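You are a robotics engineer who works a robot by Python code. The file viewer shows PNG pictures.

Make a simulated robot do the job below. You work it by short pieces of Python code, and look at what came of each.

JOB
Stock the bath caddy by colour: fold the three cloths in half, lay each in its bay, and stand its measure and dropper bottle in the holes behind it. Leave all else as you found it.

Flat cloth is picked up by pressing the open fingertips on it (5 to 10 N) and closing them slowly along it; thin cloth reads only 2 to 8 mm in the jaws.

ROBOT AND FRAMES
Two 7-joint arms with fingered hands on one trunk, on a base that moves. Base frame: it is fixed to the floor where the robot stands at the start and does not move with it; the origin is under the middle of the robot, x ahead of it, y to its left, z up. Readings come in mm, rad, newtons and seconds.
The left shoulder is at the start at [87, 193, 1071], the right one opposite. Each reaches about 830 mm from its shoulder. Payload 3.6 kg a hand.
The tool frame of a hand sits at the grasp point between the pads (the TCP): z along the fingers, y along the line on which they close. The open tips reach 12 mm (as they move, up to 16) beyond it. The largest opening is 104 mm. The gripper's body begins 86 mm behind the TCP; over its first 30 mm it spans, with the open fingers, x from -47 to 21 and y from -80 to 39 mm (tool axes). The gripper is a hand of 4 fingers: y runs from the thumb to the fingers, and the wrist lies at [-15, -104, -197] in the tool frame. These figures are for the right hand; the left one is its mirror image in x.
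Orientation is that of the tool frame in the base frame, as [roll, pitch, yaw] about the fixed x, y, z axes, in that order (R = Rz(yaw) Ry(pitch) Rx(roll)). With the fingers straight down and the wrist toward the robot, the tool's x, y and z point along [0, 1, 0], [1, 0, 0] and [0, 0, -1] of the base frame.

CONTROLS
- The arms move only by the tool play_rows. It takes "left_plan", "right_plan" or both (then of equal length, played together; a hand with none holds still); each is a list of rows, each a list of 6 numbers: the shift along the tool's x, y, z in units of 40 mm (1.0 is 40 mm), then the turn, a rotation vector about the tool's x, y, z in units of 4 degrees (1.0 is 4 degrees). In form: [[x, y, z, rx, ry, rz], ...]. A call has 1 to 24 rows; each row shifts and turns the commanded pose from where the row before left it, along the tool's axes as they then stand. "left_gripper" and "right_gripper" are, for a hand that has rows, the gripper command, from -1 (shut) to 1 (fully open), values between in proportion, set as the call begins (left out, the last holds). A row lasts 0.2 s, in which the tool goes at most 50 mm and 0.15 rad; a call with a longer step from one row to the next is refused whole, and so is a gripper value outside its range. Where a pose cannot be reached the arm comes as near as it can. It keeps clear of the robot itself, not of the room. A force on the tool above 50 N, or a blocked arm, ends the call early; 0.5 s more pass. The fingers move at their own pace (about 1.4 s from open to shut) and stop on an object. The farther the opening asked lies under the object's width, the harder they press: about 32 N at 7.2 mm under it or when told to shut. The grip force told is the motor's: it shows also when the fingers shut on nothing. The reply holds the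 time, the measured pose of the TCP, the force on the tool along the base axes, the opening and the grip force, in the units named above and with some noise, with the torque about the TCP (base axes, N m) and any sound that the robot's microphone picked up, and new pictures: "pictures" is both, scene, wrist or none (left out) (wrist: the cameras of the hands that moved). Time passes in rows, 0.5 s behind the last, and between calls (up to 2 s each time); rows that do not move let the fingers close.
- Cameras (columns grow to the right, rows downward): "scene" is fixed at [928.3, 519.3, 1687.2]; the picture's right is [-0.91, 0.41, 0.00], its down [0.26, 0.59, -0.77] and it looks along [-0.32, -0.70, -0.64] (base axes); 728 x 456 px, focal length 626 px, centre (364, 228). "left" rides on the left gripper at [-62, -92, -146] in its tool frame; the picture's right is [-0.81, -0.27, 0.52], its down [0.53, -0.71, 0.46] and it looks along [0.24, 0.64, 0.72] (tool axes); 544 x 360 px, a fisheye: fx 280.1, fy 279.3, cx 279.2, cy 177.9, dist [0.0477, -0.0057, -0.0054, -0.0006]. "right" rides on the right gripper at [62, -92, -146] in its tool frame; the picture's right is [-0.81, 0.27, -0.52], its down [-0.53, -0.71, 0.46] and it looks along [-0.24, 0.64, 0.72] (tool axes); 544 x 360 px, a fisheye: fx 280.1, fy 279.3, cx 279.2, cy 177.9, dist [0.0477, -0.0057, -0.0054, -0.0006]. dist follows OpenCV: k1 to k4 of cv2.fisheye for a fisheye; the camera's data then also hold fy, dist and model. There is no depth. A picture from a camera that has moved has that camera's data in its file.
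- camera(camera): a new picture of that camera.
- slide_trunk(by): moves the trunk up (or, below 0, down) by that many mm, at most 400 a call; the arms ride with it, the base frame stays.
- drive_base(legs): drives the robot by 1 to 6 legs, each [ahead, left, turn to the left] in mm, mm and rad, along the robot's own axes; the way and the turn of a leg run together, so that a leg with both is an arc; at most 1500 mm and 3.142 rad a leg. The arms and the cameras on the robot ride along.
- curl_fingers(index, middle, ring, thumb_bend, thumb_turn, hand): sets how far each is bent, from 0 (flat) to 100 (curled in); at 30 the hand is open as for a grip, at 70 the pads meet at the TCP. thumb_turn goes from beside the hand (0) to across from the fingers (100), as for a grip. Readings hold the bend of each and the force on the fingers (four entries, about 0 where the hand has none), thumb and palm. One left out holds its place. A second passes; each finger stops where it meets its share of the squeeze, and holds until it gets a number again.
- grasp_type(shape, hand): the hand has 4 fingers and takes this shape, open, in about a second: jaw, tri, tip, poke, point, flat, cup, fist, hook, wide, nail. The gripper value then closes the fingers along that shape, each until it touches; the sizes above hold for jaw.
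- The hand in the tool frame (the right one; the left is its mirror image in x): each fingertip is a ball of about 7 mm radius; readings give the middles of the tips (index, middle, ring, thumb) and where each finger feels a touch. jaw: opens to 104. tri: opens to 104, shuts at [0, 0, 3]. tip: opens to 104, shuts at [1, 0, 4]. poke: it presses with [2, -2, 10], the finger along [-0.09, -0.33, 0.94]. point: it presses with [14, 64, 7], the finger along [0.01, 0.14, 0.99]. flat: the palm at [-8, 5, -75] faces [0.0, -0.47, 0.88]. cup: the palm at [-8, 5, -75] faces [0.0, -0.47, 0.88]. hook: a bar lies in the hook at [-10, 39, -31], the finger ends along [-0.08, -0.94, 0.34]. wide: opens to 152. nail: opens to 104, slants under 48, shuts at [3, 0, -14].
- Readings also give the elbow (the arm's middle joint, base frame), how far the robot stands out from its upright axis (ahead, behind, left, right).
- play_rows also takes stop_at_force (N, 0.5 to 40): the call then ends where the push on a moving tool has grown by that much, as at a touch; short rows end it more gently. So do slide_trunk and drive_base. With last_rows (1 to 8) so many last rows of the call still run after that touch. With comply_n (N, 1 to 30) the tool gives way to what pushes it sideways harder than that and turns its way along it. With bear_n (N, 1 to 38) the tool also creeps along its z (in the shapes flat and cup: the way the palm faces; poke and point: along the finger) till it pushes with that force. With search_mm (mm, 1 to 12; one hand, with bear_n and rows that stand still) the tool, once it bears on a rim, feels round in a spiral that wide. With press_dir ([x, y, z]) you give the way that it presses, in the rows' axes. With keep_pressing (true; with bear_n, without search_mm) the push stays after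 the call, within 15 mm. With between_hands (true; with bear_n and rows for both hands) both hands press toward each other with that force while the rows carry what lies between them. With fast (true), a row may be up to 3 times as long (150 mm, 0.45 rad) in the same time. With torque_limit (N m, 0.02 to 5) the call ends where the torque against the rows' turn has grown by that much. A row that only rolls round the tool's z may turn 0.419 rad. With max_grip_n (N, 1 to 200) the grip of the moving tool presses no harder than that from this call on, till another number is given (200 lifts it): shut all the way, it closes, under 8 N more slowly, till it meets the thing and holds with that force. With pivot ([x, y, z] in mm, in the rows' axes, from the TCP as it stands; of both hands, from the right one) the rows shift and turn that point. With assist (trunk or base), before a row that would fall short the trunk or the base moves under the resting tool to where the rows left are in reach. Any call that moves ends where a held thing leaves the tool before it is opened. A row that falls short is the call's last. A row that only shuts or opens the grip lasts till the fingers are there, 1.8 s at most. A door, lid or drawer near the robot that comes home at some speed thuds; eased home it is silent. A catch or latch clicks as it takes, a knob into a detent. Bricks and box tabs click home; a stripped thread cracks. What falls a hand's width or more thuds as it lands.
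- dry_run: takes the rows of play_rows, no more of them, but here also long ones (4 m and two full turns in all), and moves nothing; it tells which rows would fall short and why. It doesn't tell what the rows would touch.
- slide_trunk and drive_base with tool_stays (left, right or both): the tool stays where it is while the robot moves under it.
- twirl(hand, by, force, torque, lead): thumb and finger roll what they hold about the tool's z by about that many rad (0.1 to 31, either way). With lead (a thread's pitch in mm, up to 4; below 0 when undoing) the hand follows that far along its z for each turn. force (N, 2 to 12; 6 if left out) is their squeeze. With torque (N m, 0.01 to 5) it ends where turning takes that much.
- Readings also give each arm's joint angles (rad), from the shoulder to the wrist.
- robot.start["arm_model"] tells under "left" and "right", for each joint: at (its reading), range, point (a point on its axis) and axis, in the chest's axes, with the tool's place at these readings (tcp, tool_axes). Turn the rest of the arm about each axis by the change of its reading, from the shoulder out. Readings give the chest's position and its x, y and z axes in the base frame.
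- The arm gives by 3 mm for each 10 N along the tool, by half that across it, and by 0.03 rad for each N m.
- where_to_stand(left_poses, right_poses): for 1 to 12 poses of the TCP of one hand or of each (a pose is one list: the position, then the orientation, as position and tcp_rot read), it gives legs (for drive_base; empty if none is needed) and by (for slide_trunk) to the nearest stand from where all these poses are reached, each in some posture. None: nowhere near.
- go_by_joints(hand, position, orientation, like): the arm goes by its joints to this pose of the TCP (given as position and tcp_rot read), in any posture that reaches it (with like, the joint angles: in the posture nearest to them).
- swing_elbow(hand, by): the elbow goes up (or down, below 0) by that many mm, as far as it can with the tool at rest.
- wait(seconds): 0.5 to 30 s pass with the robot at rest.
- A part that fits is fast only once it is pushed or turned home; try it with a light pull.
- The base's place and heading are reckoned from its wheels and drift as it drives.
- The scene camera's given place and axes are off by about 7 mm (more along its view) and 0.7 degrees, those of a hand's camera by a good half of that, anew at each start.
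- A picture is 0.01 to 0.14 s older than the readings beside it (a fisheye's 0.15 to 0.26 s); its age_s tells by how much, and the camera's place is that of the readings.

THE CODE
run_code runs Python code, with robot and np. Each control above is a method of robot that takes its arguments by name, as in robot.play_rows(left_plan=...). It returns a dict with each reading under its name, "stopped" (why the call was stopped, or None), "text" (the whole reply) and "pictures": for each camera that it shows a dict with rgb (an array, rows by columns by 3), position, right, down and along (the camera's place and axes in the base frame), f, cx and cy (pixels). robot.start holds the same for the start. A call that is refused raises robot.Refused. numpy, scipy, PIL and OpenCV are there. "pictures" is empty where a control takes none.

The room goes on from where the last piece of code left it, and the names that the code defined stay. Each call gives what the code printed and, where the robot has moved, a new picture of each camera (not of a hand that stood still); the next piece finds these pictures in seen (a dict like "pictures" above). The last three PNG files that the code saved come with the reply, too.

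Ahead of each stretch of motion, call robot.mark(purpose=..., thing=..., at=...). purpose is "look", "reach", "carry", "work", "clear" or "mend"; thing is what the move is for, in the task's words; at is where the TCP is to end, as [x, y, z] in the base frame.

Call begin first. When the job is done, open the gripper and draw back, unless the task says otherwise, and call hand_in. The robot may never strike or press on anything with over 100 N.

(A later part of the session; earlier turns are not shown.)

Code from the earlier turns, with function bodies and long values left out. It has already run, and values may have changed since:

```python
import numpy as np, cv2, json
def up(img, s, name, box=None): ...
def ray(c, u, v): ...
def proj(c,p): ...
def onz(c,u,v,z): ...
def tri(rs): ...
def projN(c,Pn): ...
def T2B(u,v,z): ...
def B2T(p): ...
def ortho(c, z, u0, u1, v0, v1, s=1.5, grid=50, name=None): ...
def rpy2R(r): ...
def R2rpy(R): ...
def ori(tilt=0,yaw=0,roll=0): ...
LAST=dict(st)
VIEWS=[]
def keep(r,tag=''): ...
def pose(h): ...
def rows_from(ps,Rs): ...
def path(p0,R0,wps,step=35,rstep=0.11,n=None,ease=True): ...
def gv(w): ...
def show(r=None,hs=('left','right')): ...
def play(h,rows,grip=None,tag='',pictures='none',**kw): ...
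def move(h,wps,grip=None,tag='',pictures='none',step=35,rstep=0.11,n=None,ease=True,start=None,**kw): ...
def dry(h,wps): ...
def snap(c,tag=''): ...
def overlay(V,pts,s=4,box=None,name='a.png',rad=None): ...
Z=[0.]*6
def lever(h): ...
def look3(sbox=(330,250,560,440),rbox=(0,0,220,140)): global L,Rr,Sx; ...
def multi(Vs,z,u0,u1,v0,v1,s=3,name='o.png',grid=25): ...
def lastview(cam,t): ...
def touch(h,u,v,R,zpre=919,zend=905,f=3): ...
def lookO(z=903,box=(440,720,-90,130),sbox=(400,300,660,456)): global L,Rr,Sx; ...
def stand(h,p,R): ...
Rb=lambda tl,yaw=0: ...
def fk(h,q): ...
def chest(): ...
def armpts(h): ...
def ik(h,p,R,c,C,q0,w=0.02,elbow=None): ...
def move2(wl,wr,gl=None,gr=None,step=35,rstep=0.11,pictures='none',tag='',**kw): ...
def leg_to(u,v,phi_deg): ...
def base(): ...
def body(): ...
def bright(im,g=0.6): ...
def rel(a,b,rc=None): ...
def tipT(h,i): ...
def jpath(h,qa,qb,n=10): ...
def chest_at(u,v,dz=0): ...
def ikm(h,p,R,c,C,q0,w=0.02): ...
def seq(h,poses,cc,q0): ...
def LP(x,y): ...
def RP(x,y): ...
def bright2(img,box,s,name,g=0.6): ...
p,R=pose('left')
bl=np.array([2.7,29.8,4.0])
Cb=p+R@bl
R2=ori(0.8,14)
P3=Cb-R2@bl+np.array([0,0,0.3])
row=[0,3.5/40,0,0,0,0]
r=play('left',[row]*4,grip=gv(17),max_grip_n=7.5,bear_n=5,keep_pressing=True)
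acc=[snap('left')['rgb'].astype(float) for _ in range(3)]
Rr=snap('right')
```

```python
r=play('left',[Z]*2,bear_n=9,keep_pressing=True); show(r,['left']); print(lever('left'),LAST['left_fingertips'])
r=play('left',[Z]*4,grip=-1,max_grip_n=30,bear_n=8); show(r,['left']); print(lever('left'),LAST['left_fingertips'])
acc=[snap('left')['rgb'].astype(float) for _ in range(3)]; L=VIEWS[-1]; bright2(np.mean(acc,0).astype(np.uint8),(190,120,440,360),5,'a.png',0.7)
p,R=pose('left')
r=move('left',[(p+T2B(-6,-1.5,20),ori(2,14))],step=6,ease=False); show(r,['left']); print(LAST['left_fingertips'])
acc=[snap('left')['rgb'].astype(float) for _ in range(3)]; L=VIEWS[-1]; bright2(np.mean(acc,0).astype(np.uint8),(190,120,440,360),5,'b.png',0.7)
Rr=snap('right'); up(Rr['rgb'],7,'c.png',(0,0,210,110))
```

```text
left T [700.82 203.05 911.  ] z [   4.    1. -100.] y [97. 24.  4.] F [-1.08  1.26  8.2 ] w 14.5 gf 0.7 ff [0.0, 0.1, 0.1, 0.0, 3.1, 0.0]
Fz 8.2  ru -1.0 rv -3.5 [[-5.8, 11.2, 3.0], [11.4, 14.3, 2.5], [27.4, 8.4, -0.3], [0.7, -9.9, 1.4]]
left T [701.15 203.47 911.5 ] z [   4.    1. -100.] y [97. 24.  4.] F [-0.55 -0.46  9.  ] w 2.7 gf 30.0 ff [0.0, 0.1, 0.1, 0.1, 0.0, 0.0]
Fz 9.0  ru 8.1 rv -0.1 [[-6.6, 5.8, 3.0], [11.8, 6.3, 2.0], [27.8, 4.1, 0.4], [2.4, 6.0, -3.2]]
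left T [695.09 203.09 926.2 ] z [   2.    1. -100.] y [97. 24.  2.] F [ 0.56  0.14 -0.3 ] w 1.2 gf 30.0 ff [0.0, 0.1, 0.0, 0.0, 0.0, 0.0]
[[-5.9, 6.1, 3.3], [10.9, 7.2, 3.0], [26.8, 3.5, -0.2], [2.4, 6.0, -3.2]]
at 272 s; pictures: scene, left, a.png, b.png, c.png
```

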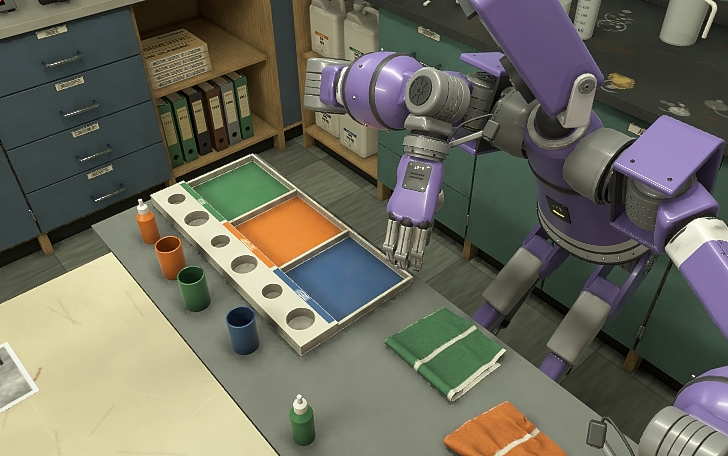

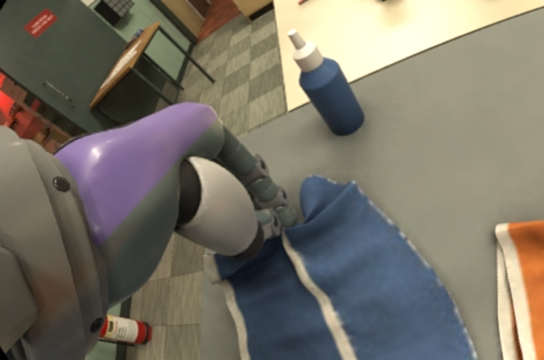

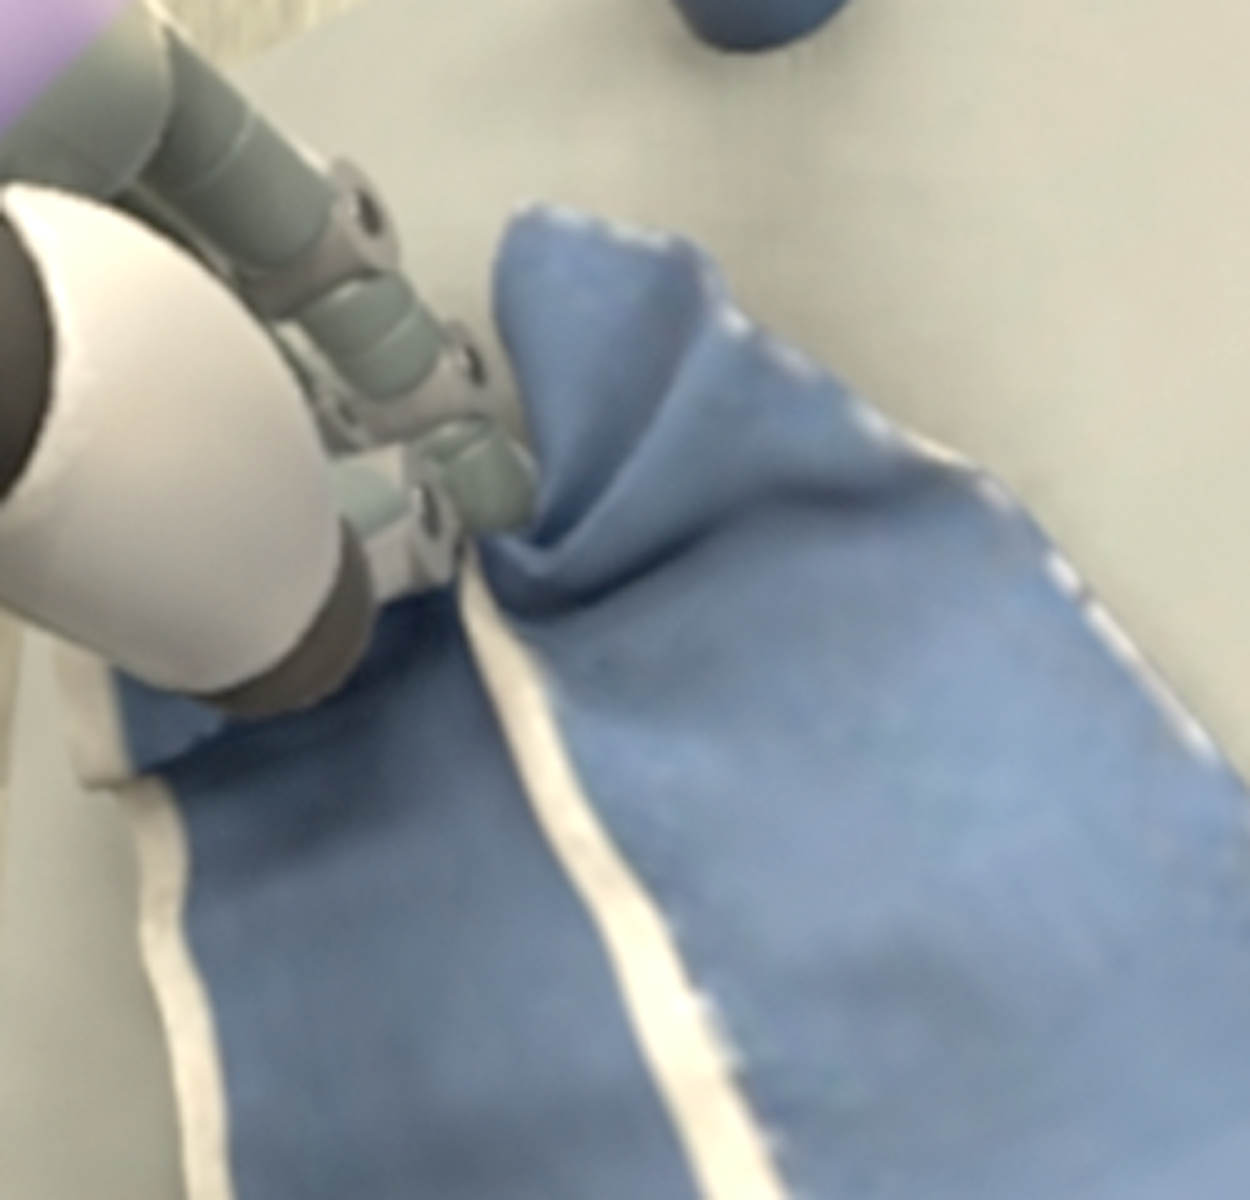

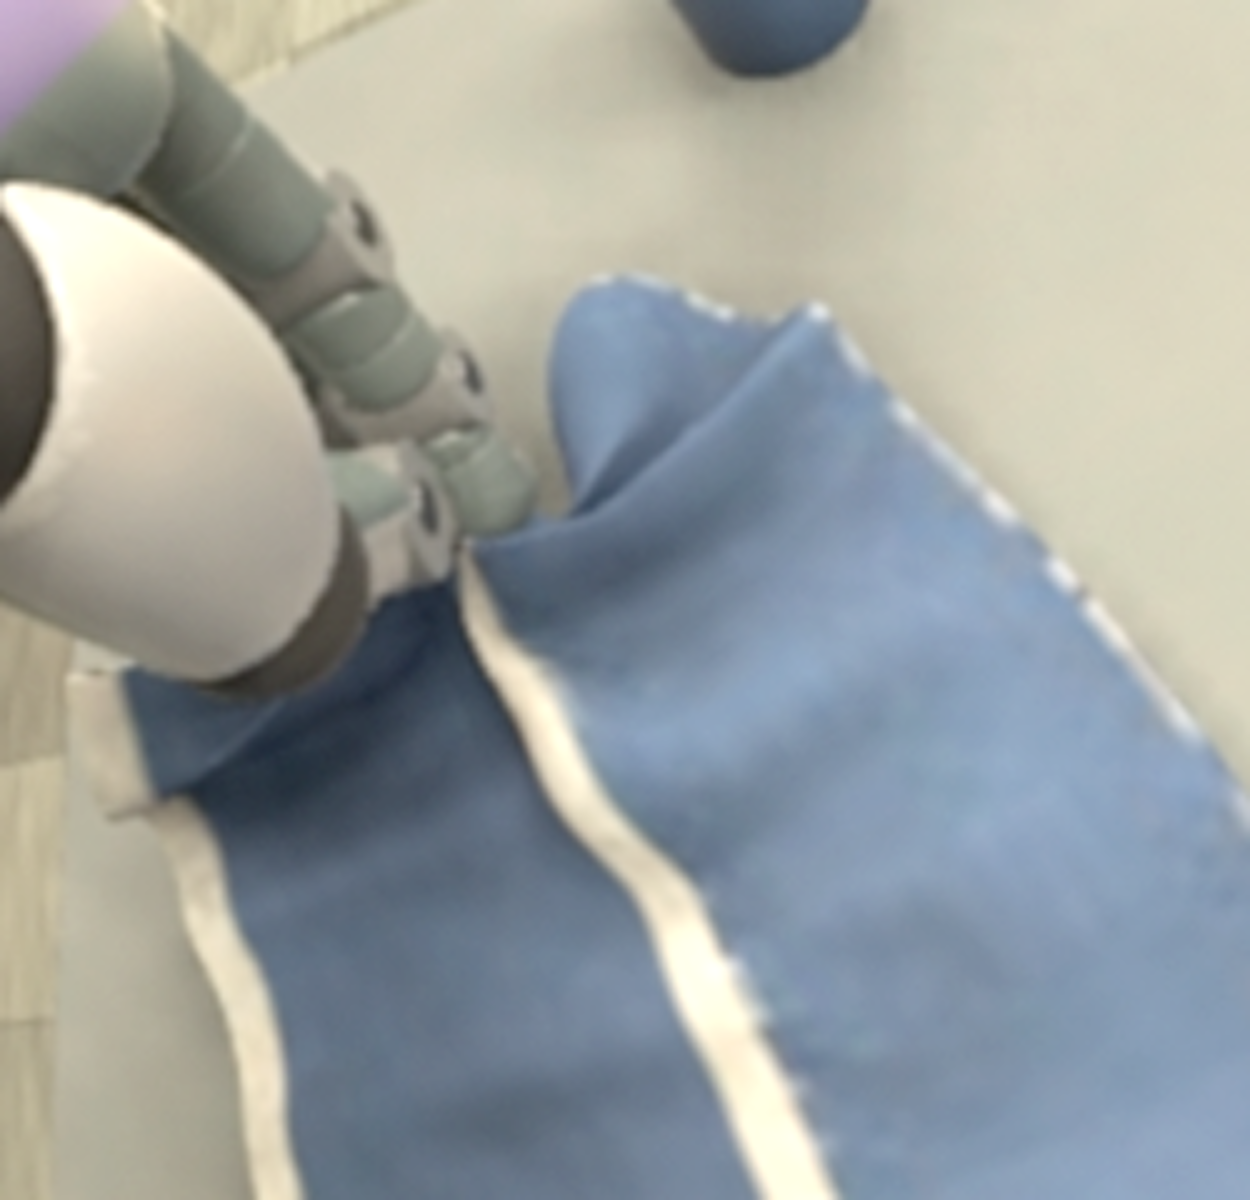

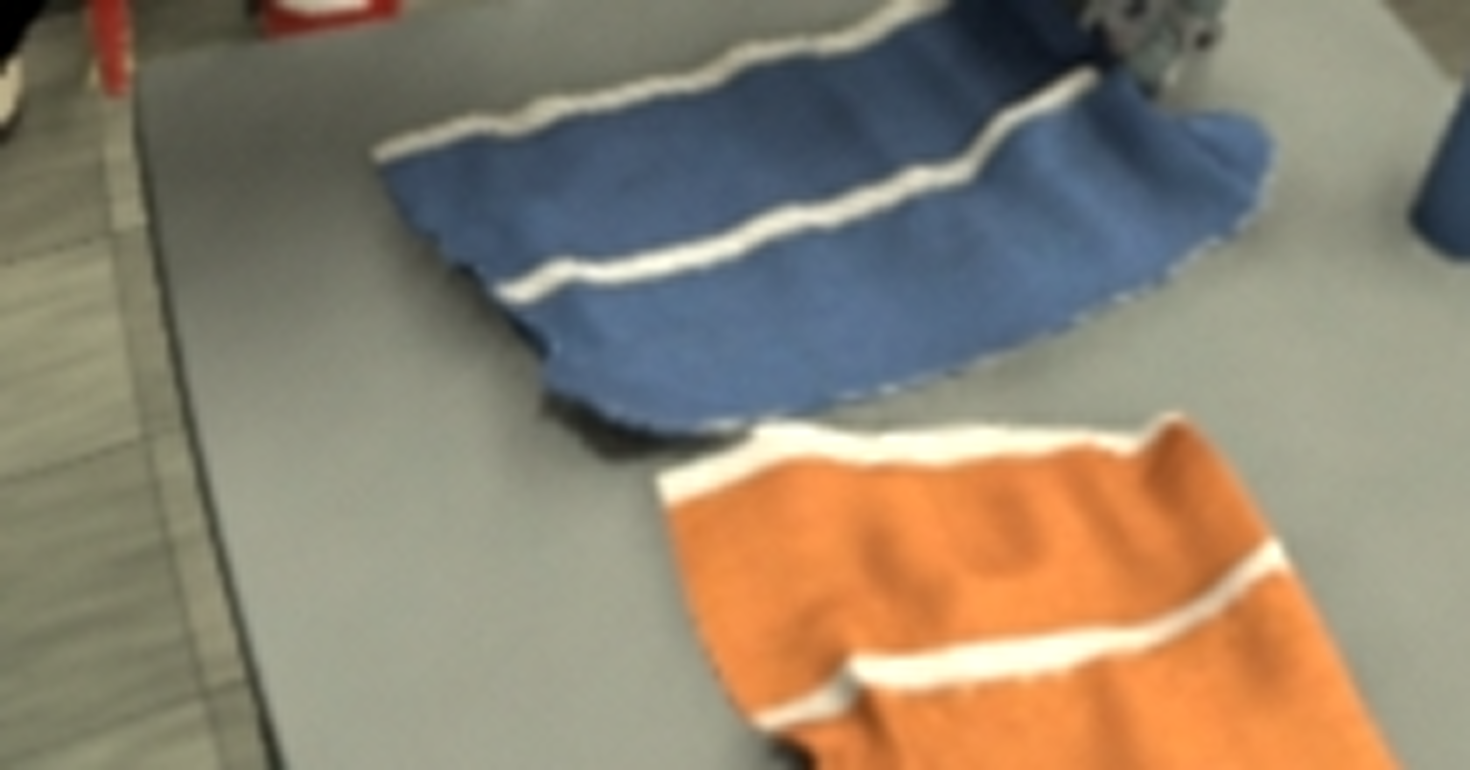

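```python
print(B2T(onz(Rr,505/7,293/7,903)),B2T(onz(Rr,378/7,155/7,903)))
robot.mark(purpose="work",thing="blue cloth",at=list(map(float,T2B(550,167,930))))
r=move('left',[(T2B(678,199,960),ori(4,14)),(T2B(632,188,983),ori(9,13)),(T2B(590,177,970),ori(14,12))],step=15)
show(r,['left'])
L=snap('left'); up(L['rgb'],2.5,'b.png'); Rr=snap('right'); up(Rr['rgb'],7,'c.png',(0,0,200,110)); multi([L,Rr],903,470,740,70,310,s=2.8)
```

```text
[521.26 157.71 903.  ] [502.97 220.91 903.  ]
left T [590.27 176.31 968.8 ] z [ 23.   4. -97.] y [95. 20. 24.] F [0.22 0.04 0.2 ] w 1.2 gf 29.9 ff [0.0, 0.0, 0.0, 0.2, 0.0, 0.1]
at 276 s; pictures: scene, left, b.png, c.png, o.png
```

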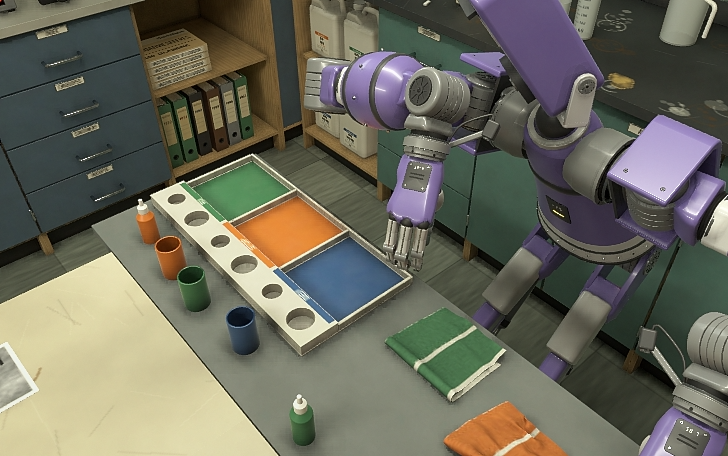

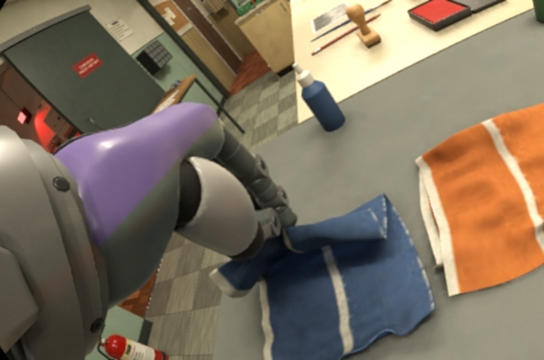

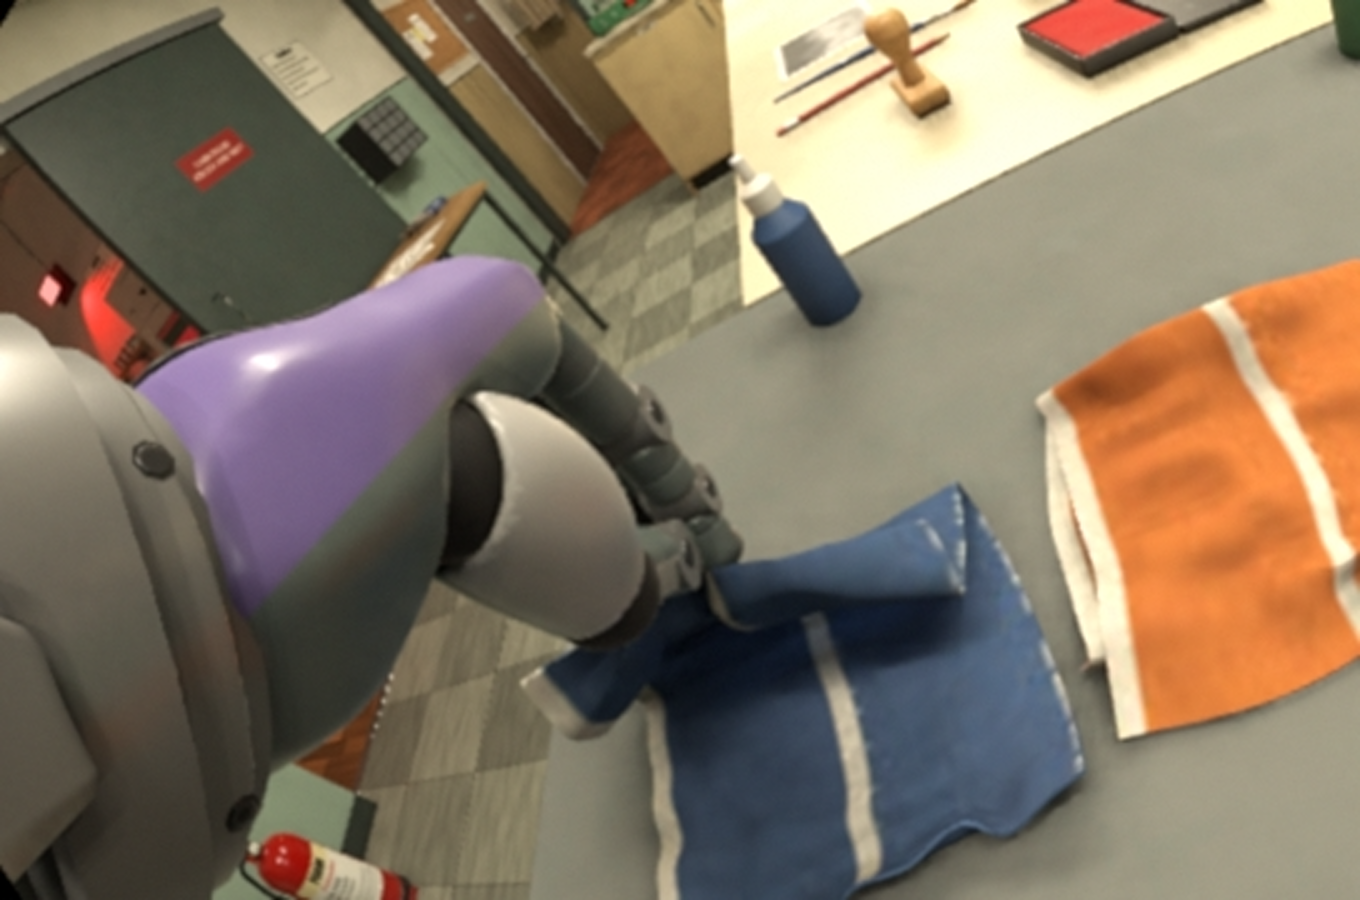

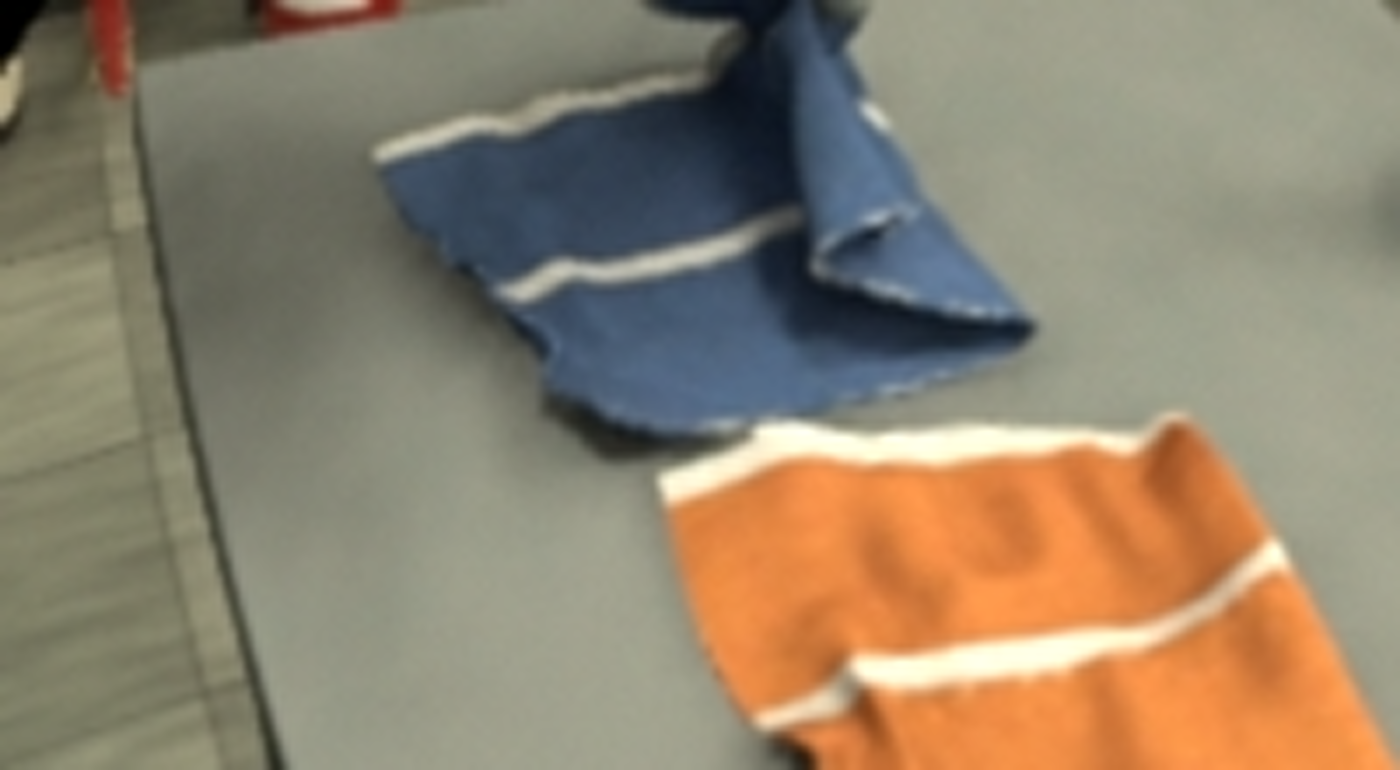

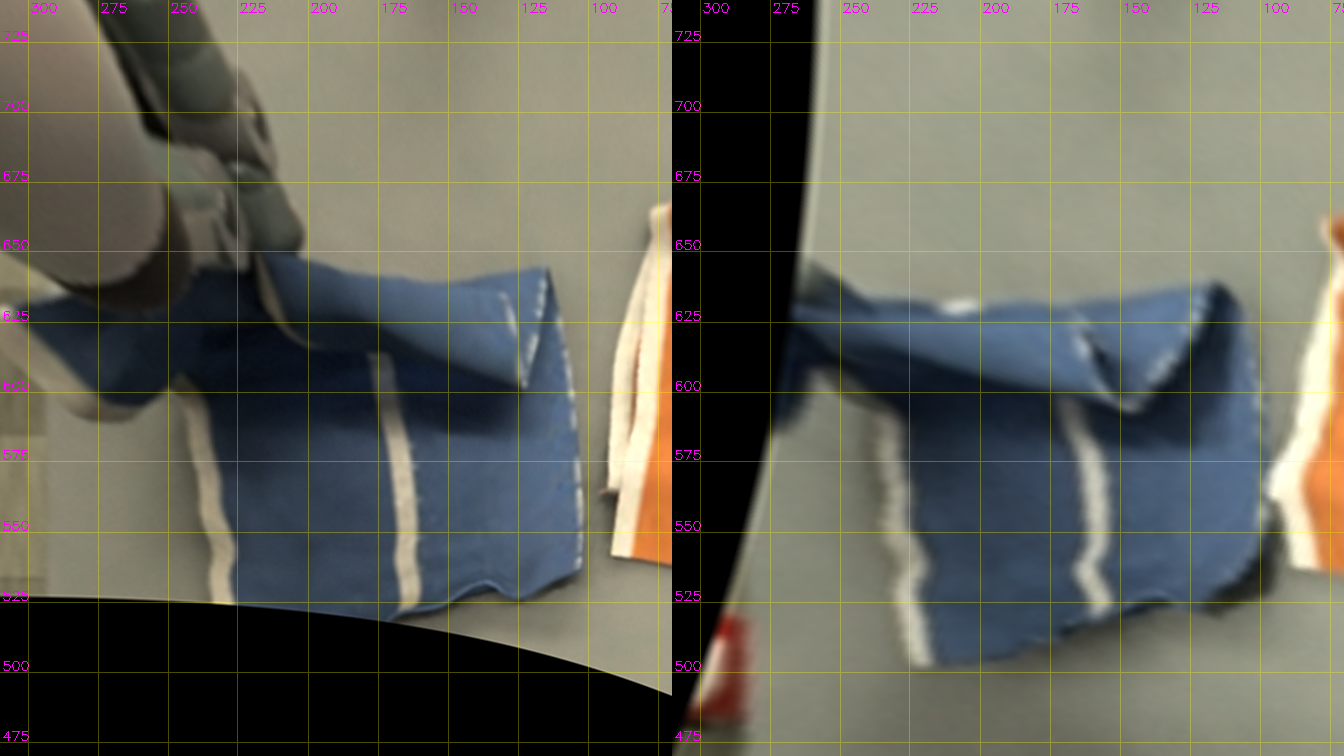

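```python
r=move('left',[(T2B(565,171,950),ori(18,11)),(T2B(547,167,928),ori(22,10))],step=14)
show(r,['left'])
L=snap('left'); up(L['rgb'],2.5,'b.png'); Rr=snap('right'); up(Rr['rgb'],7,'c.png',(0,0,200,110)); multi([L,Rr],905,470,740,70,310,s=2.8)
```

```text
left T [547.62 166.6  928.7 ] z [ 37.   7. -93.] y [91. 16. 38.] F [-1.6  -0.46  0.1 ] w 0.9 gf 30.1 ff [0.0, 0.1, 0.0, 0.0, 0.0, 0.1]
at 278 s; pictures: scene, left, b.png, c.png, o.png
```

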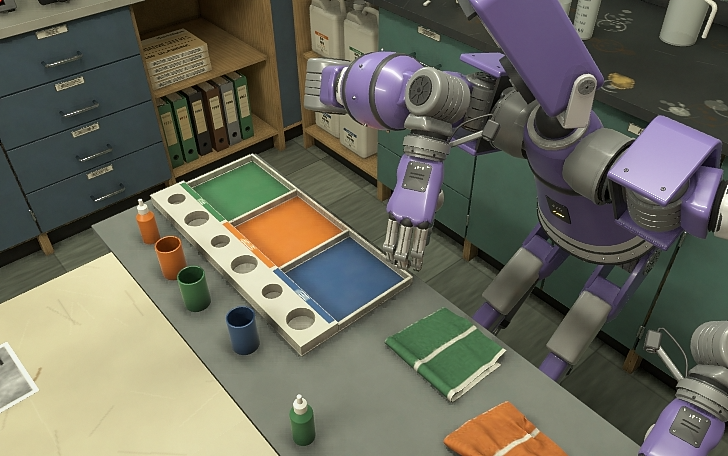

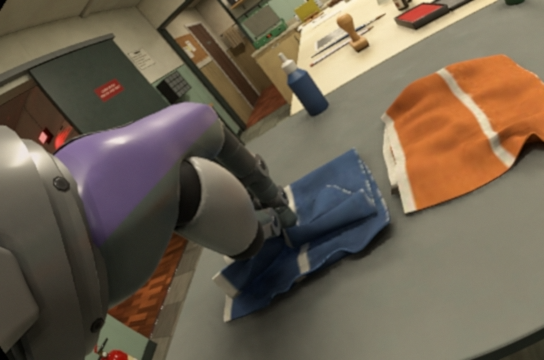

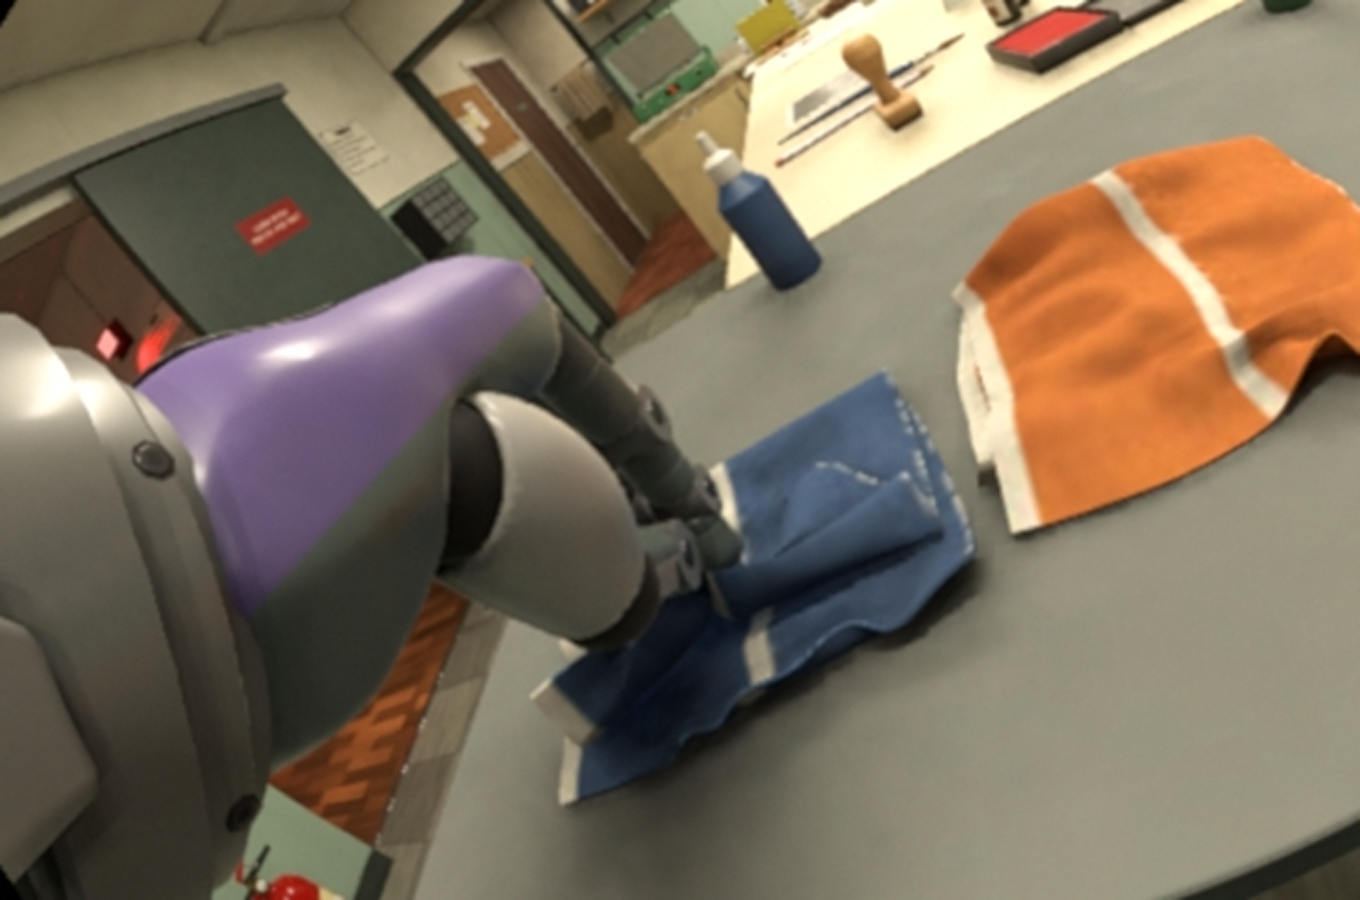

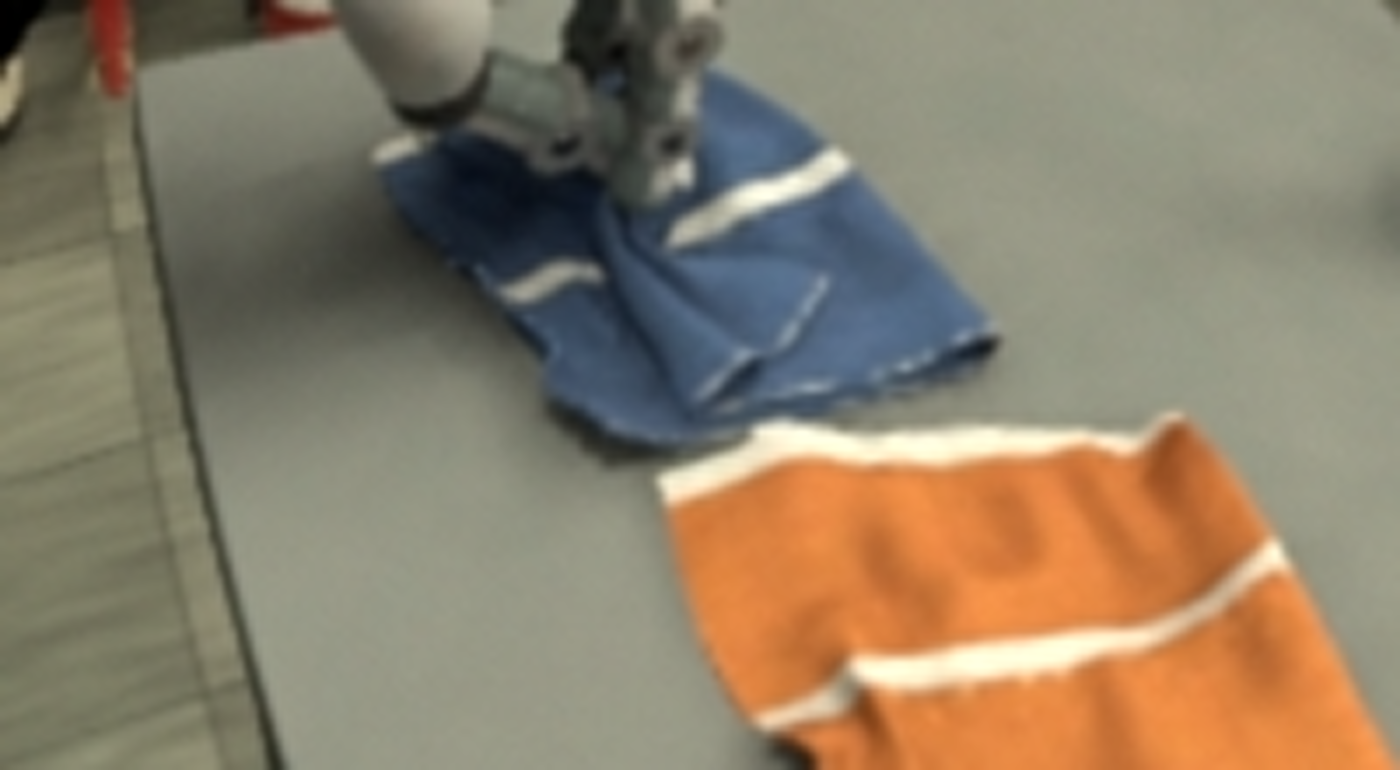

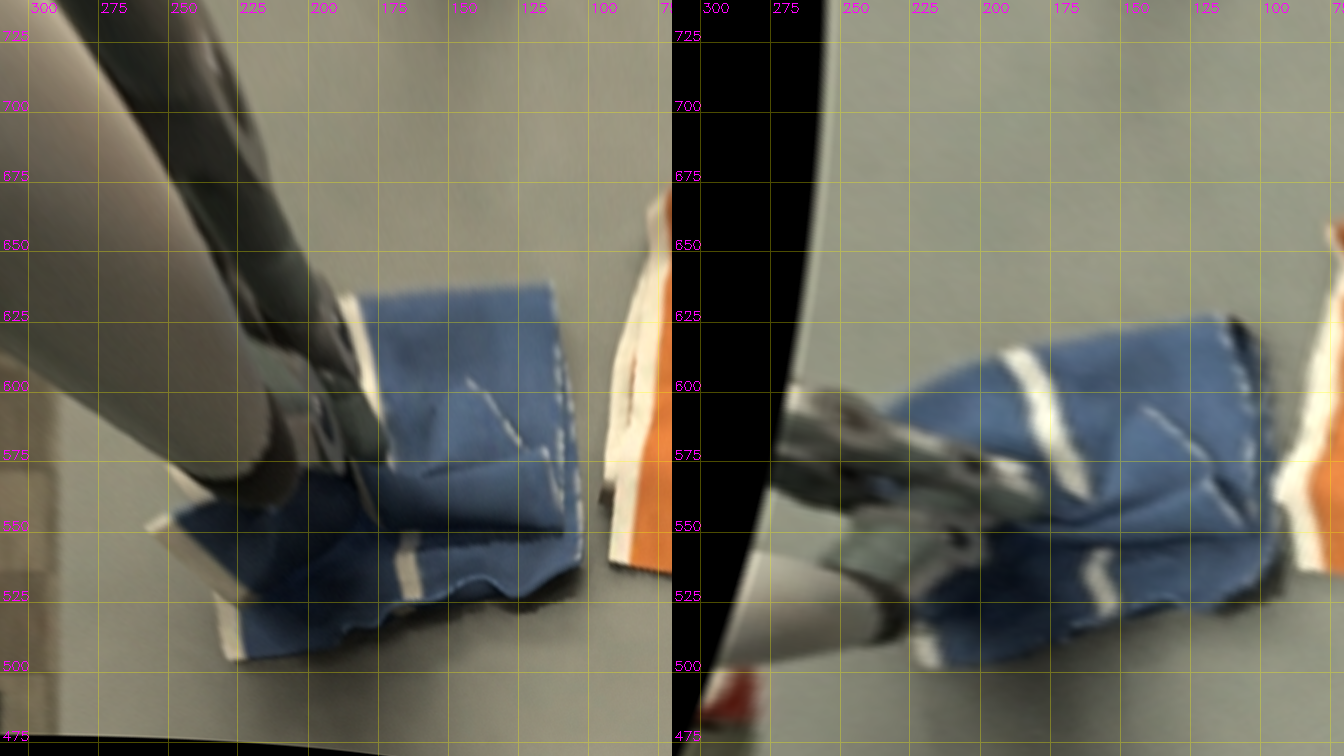

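```python
robot.mark(purpose="work",thing="blue cloth",at=list(map(float,T2B(568,171,930))))
r=move('left',[(T2B(550,167,932),ori(10,11))],grip=gv(30),max_grip_n=200,n=3,ease=False)
r=move('left',[(T2B(566,170,938),ori(-8,12))],step=10,rstep=0.09)
show(r,['left']); print([tipT('left',i) for i in range(4)])
L=snap('left'); up(L['rgb'],2.5,'b.png'); Rr=snap('right'); up(Rr['rgb'],7,'c.png',(0,0,200,110)); multi([L,Rr],907,470,740,70,310,s=2.8)
```

```text
left T [567.62 169.29 939.  ] z [-15.  -3. -99.] y [ 97.  21. -15.] F [ 0.73 -0.01 -0.3 ] w 31.4 gf 0.1 ff [0.1, 0.1, 0.0, 0.0, 0.0, 0.0]
[array([589.58, 168.32, 931.55]), array([585.89, 184.92, 932.04]), array([583.08, 200.45, 936.08]), array([545.3 , 163.87, 939.6 ])]
at 281 s; pictures: scene, left, b.png, c.png, o.png
```

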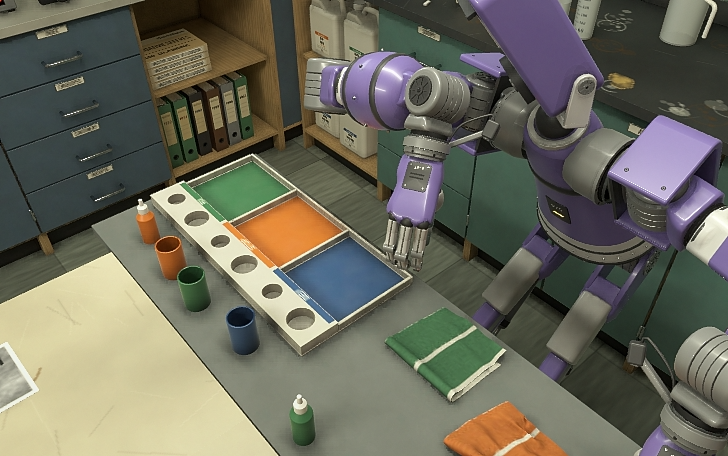

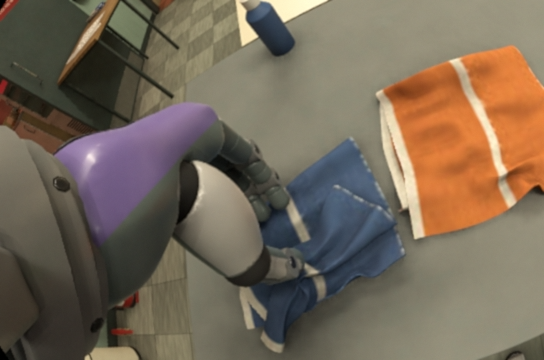

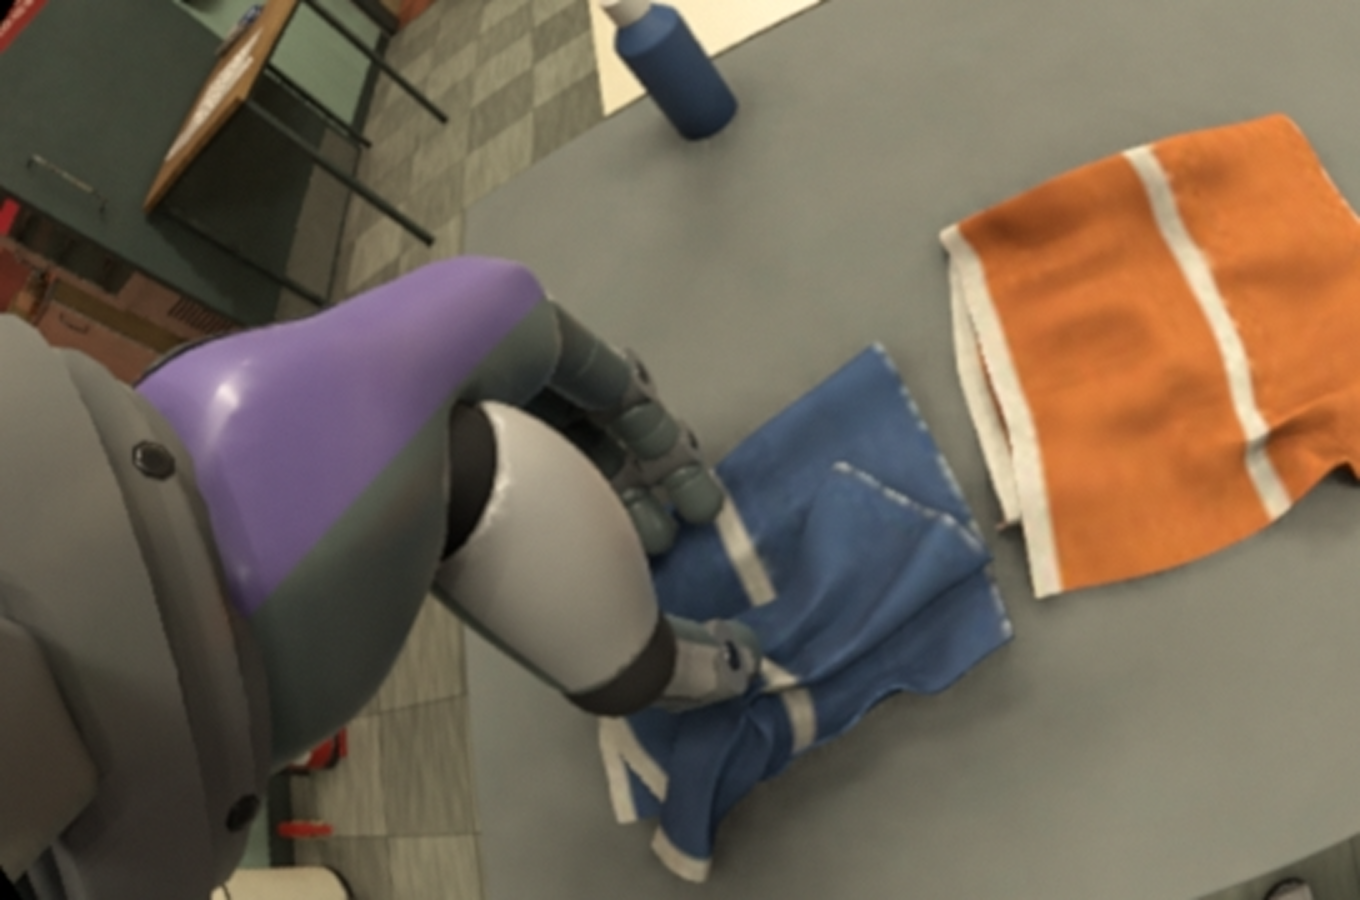

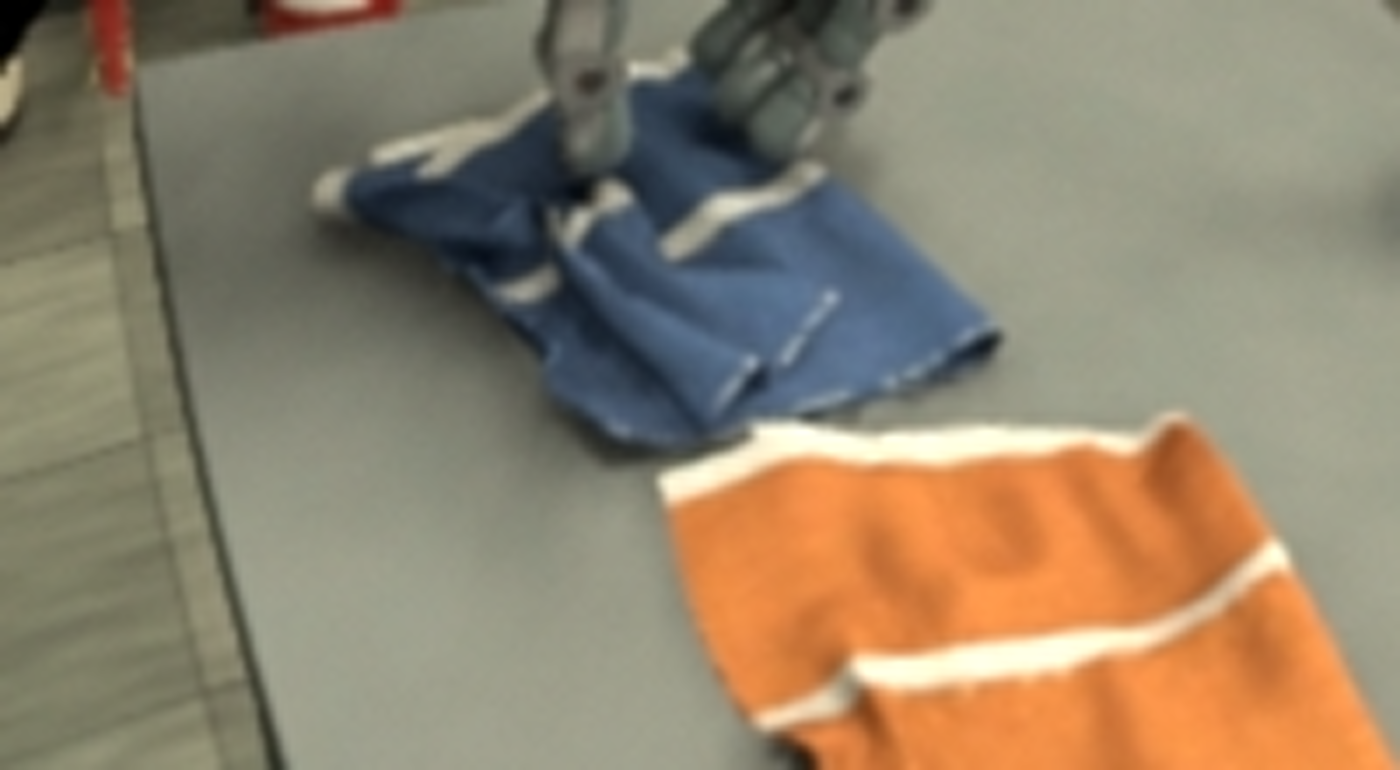

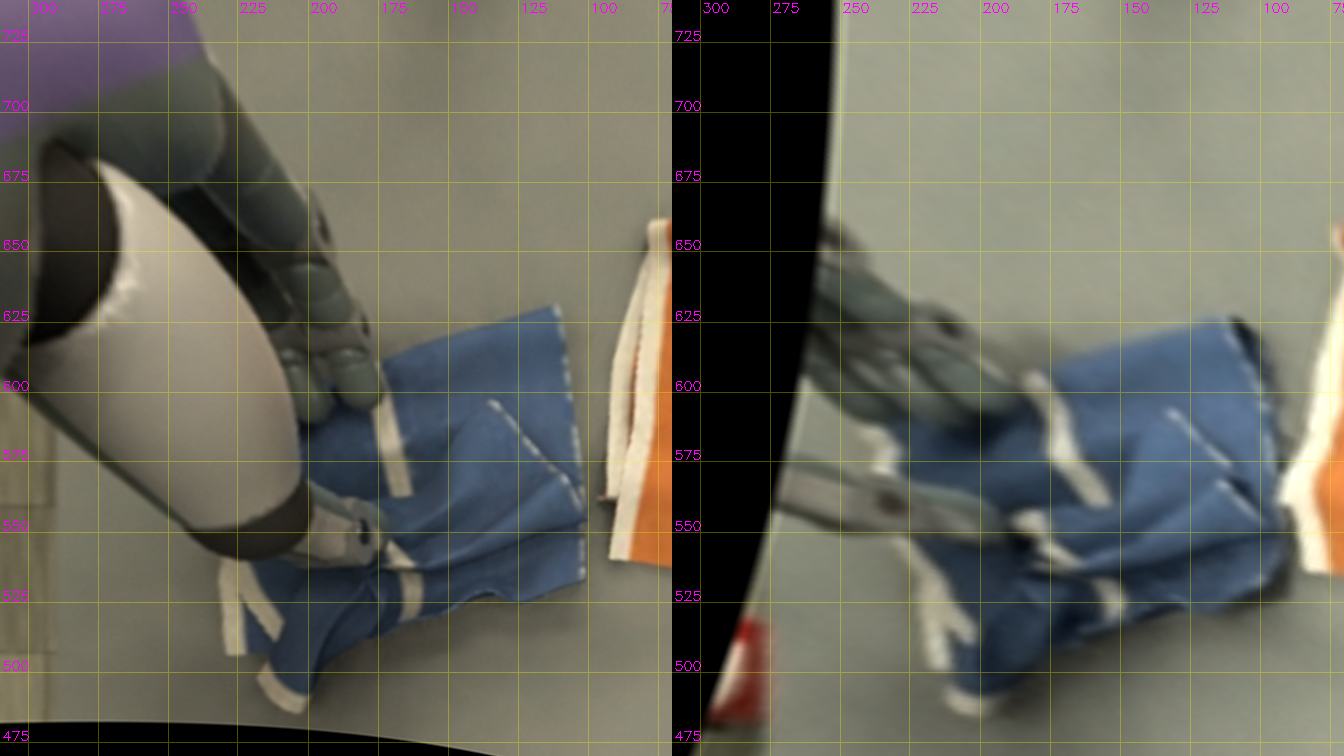

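```python
Rk=ori(1.5,13)
robot.mark(purpose="reach",thing="blue cloth",at=list(map(float,T2B(595,174,914))))
r=move('left',[(T2B(600,176,945),ori(-3,13)),(T2B(615,179,932),Rk)],grip=gv(72),step=14)
r=move('left',[(T2B(613,179,918),Rk),(T2B(595,174.5,917),Rk)],step=6,ease=False)
r=move('left',[(T2B(595,174.5,906),Rk)],step=2.5,ease=False,stop_at_force=1.5)
show(r,['left']); print([tipT('left',i) for i in range(4)])
L=snap('left'); up(L['rgb'],2.5,'b.png'); Rr=snap('right'); up(Rr['rgb'],7,'c.png',(0,0,200,110)); multi([L,Rr],906,470,740,70,310,s=2.8)
```

```text
STOPPED: stopped in row 3 (left hand): the force on the tool changed by as much as was asked; the commanded pose now lies on the row's line, as far along as the tool got
left T [595.4  174.26 911.9 ] z [   3.    1. -100.] y [97. 23.  3.] F [ 0.23 -0.28  1.  ] w 70.5 gf 0.1 ff [0.0, 0.1, 0.0, 0.1, 0.0, 0.1]
[array([639.22, 177.56, 908.4 ]), array([635.1 , 194.57, 909.29]), array([632.04, 211.62, 912.32]), array([552.89, 164.7 , 906.7 ])]
at 286 s; pictures: scene, left, b.png, c.png, o.png
```

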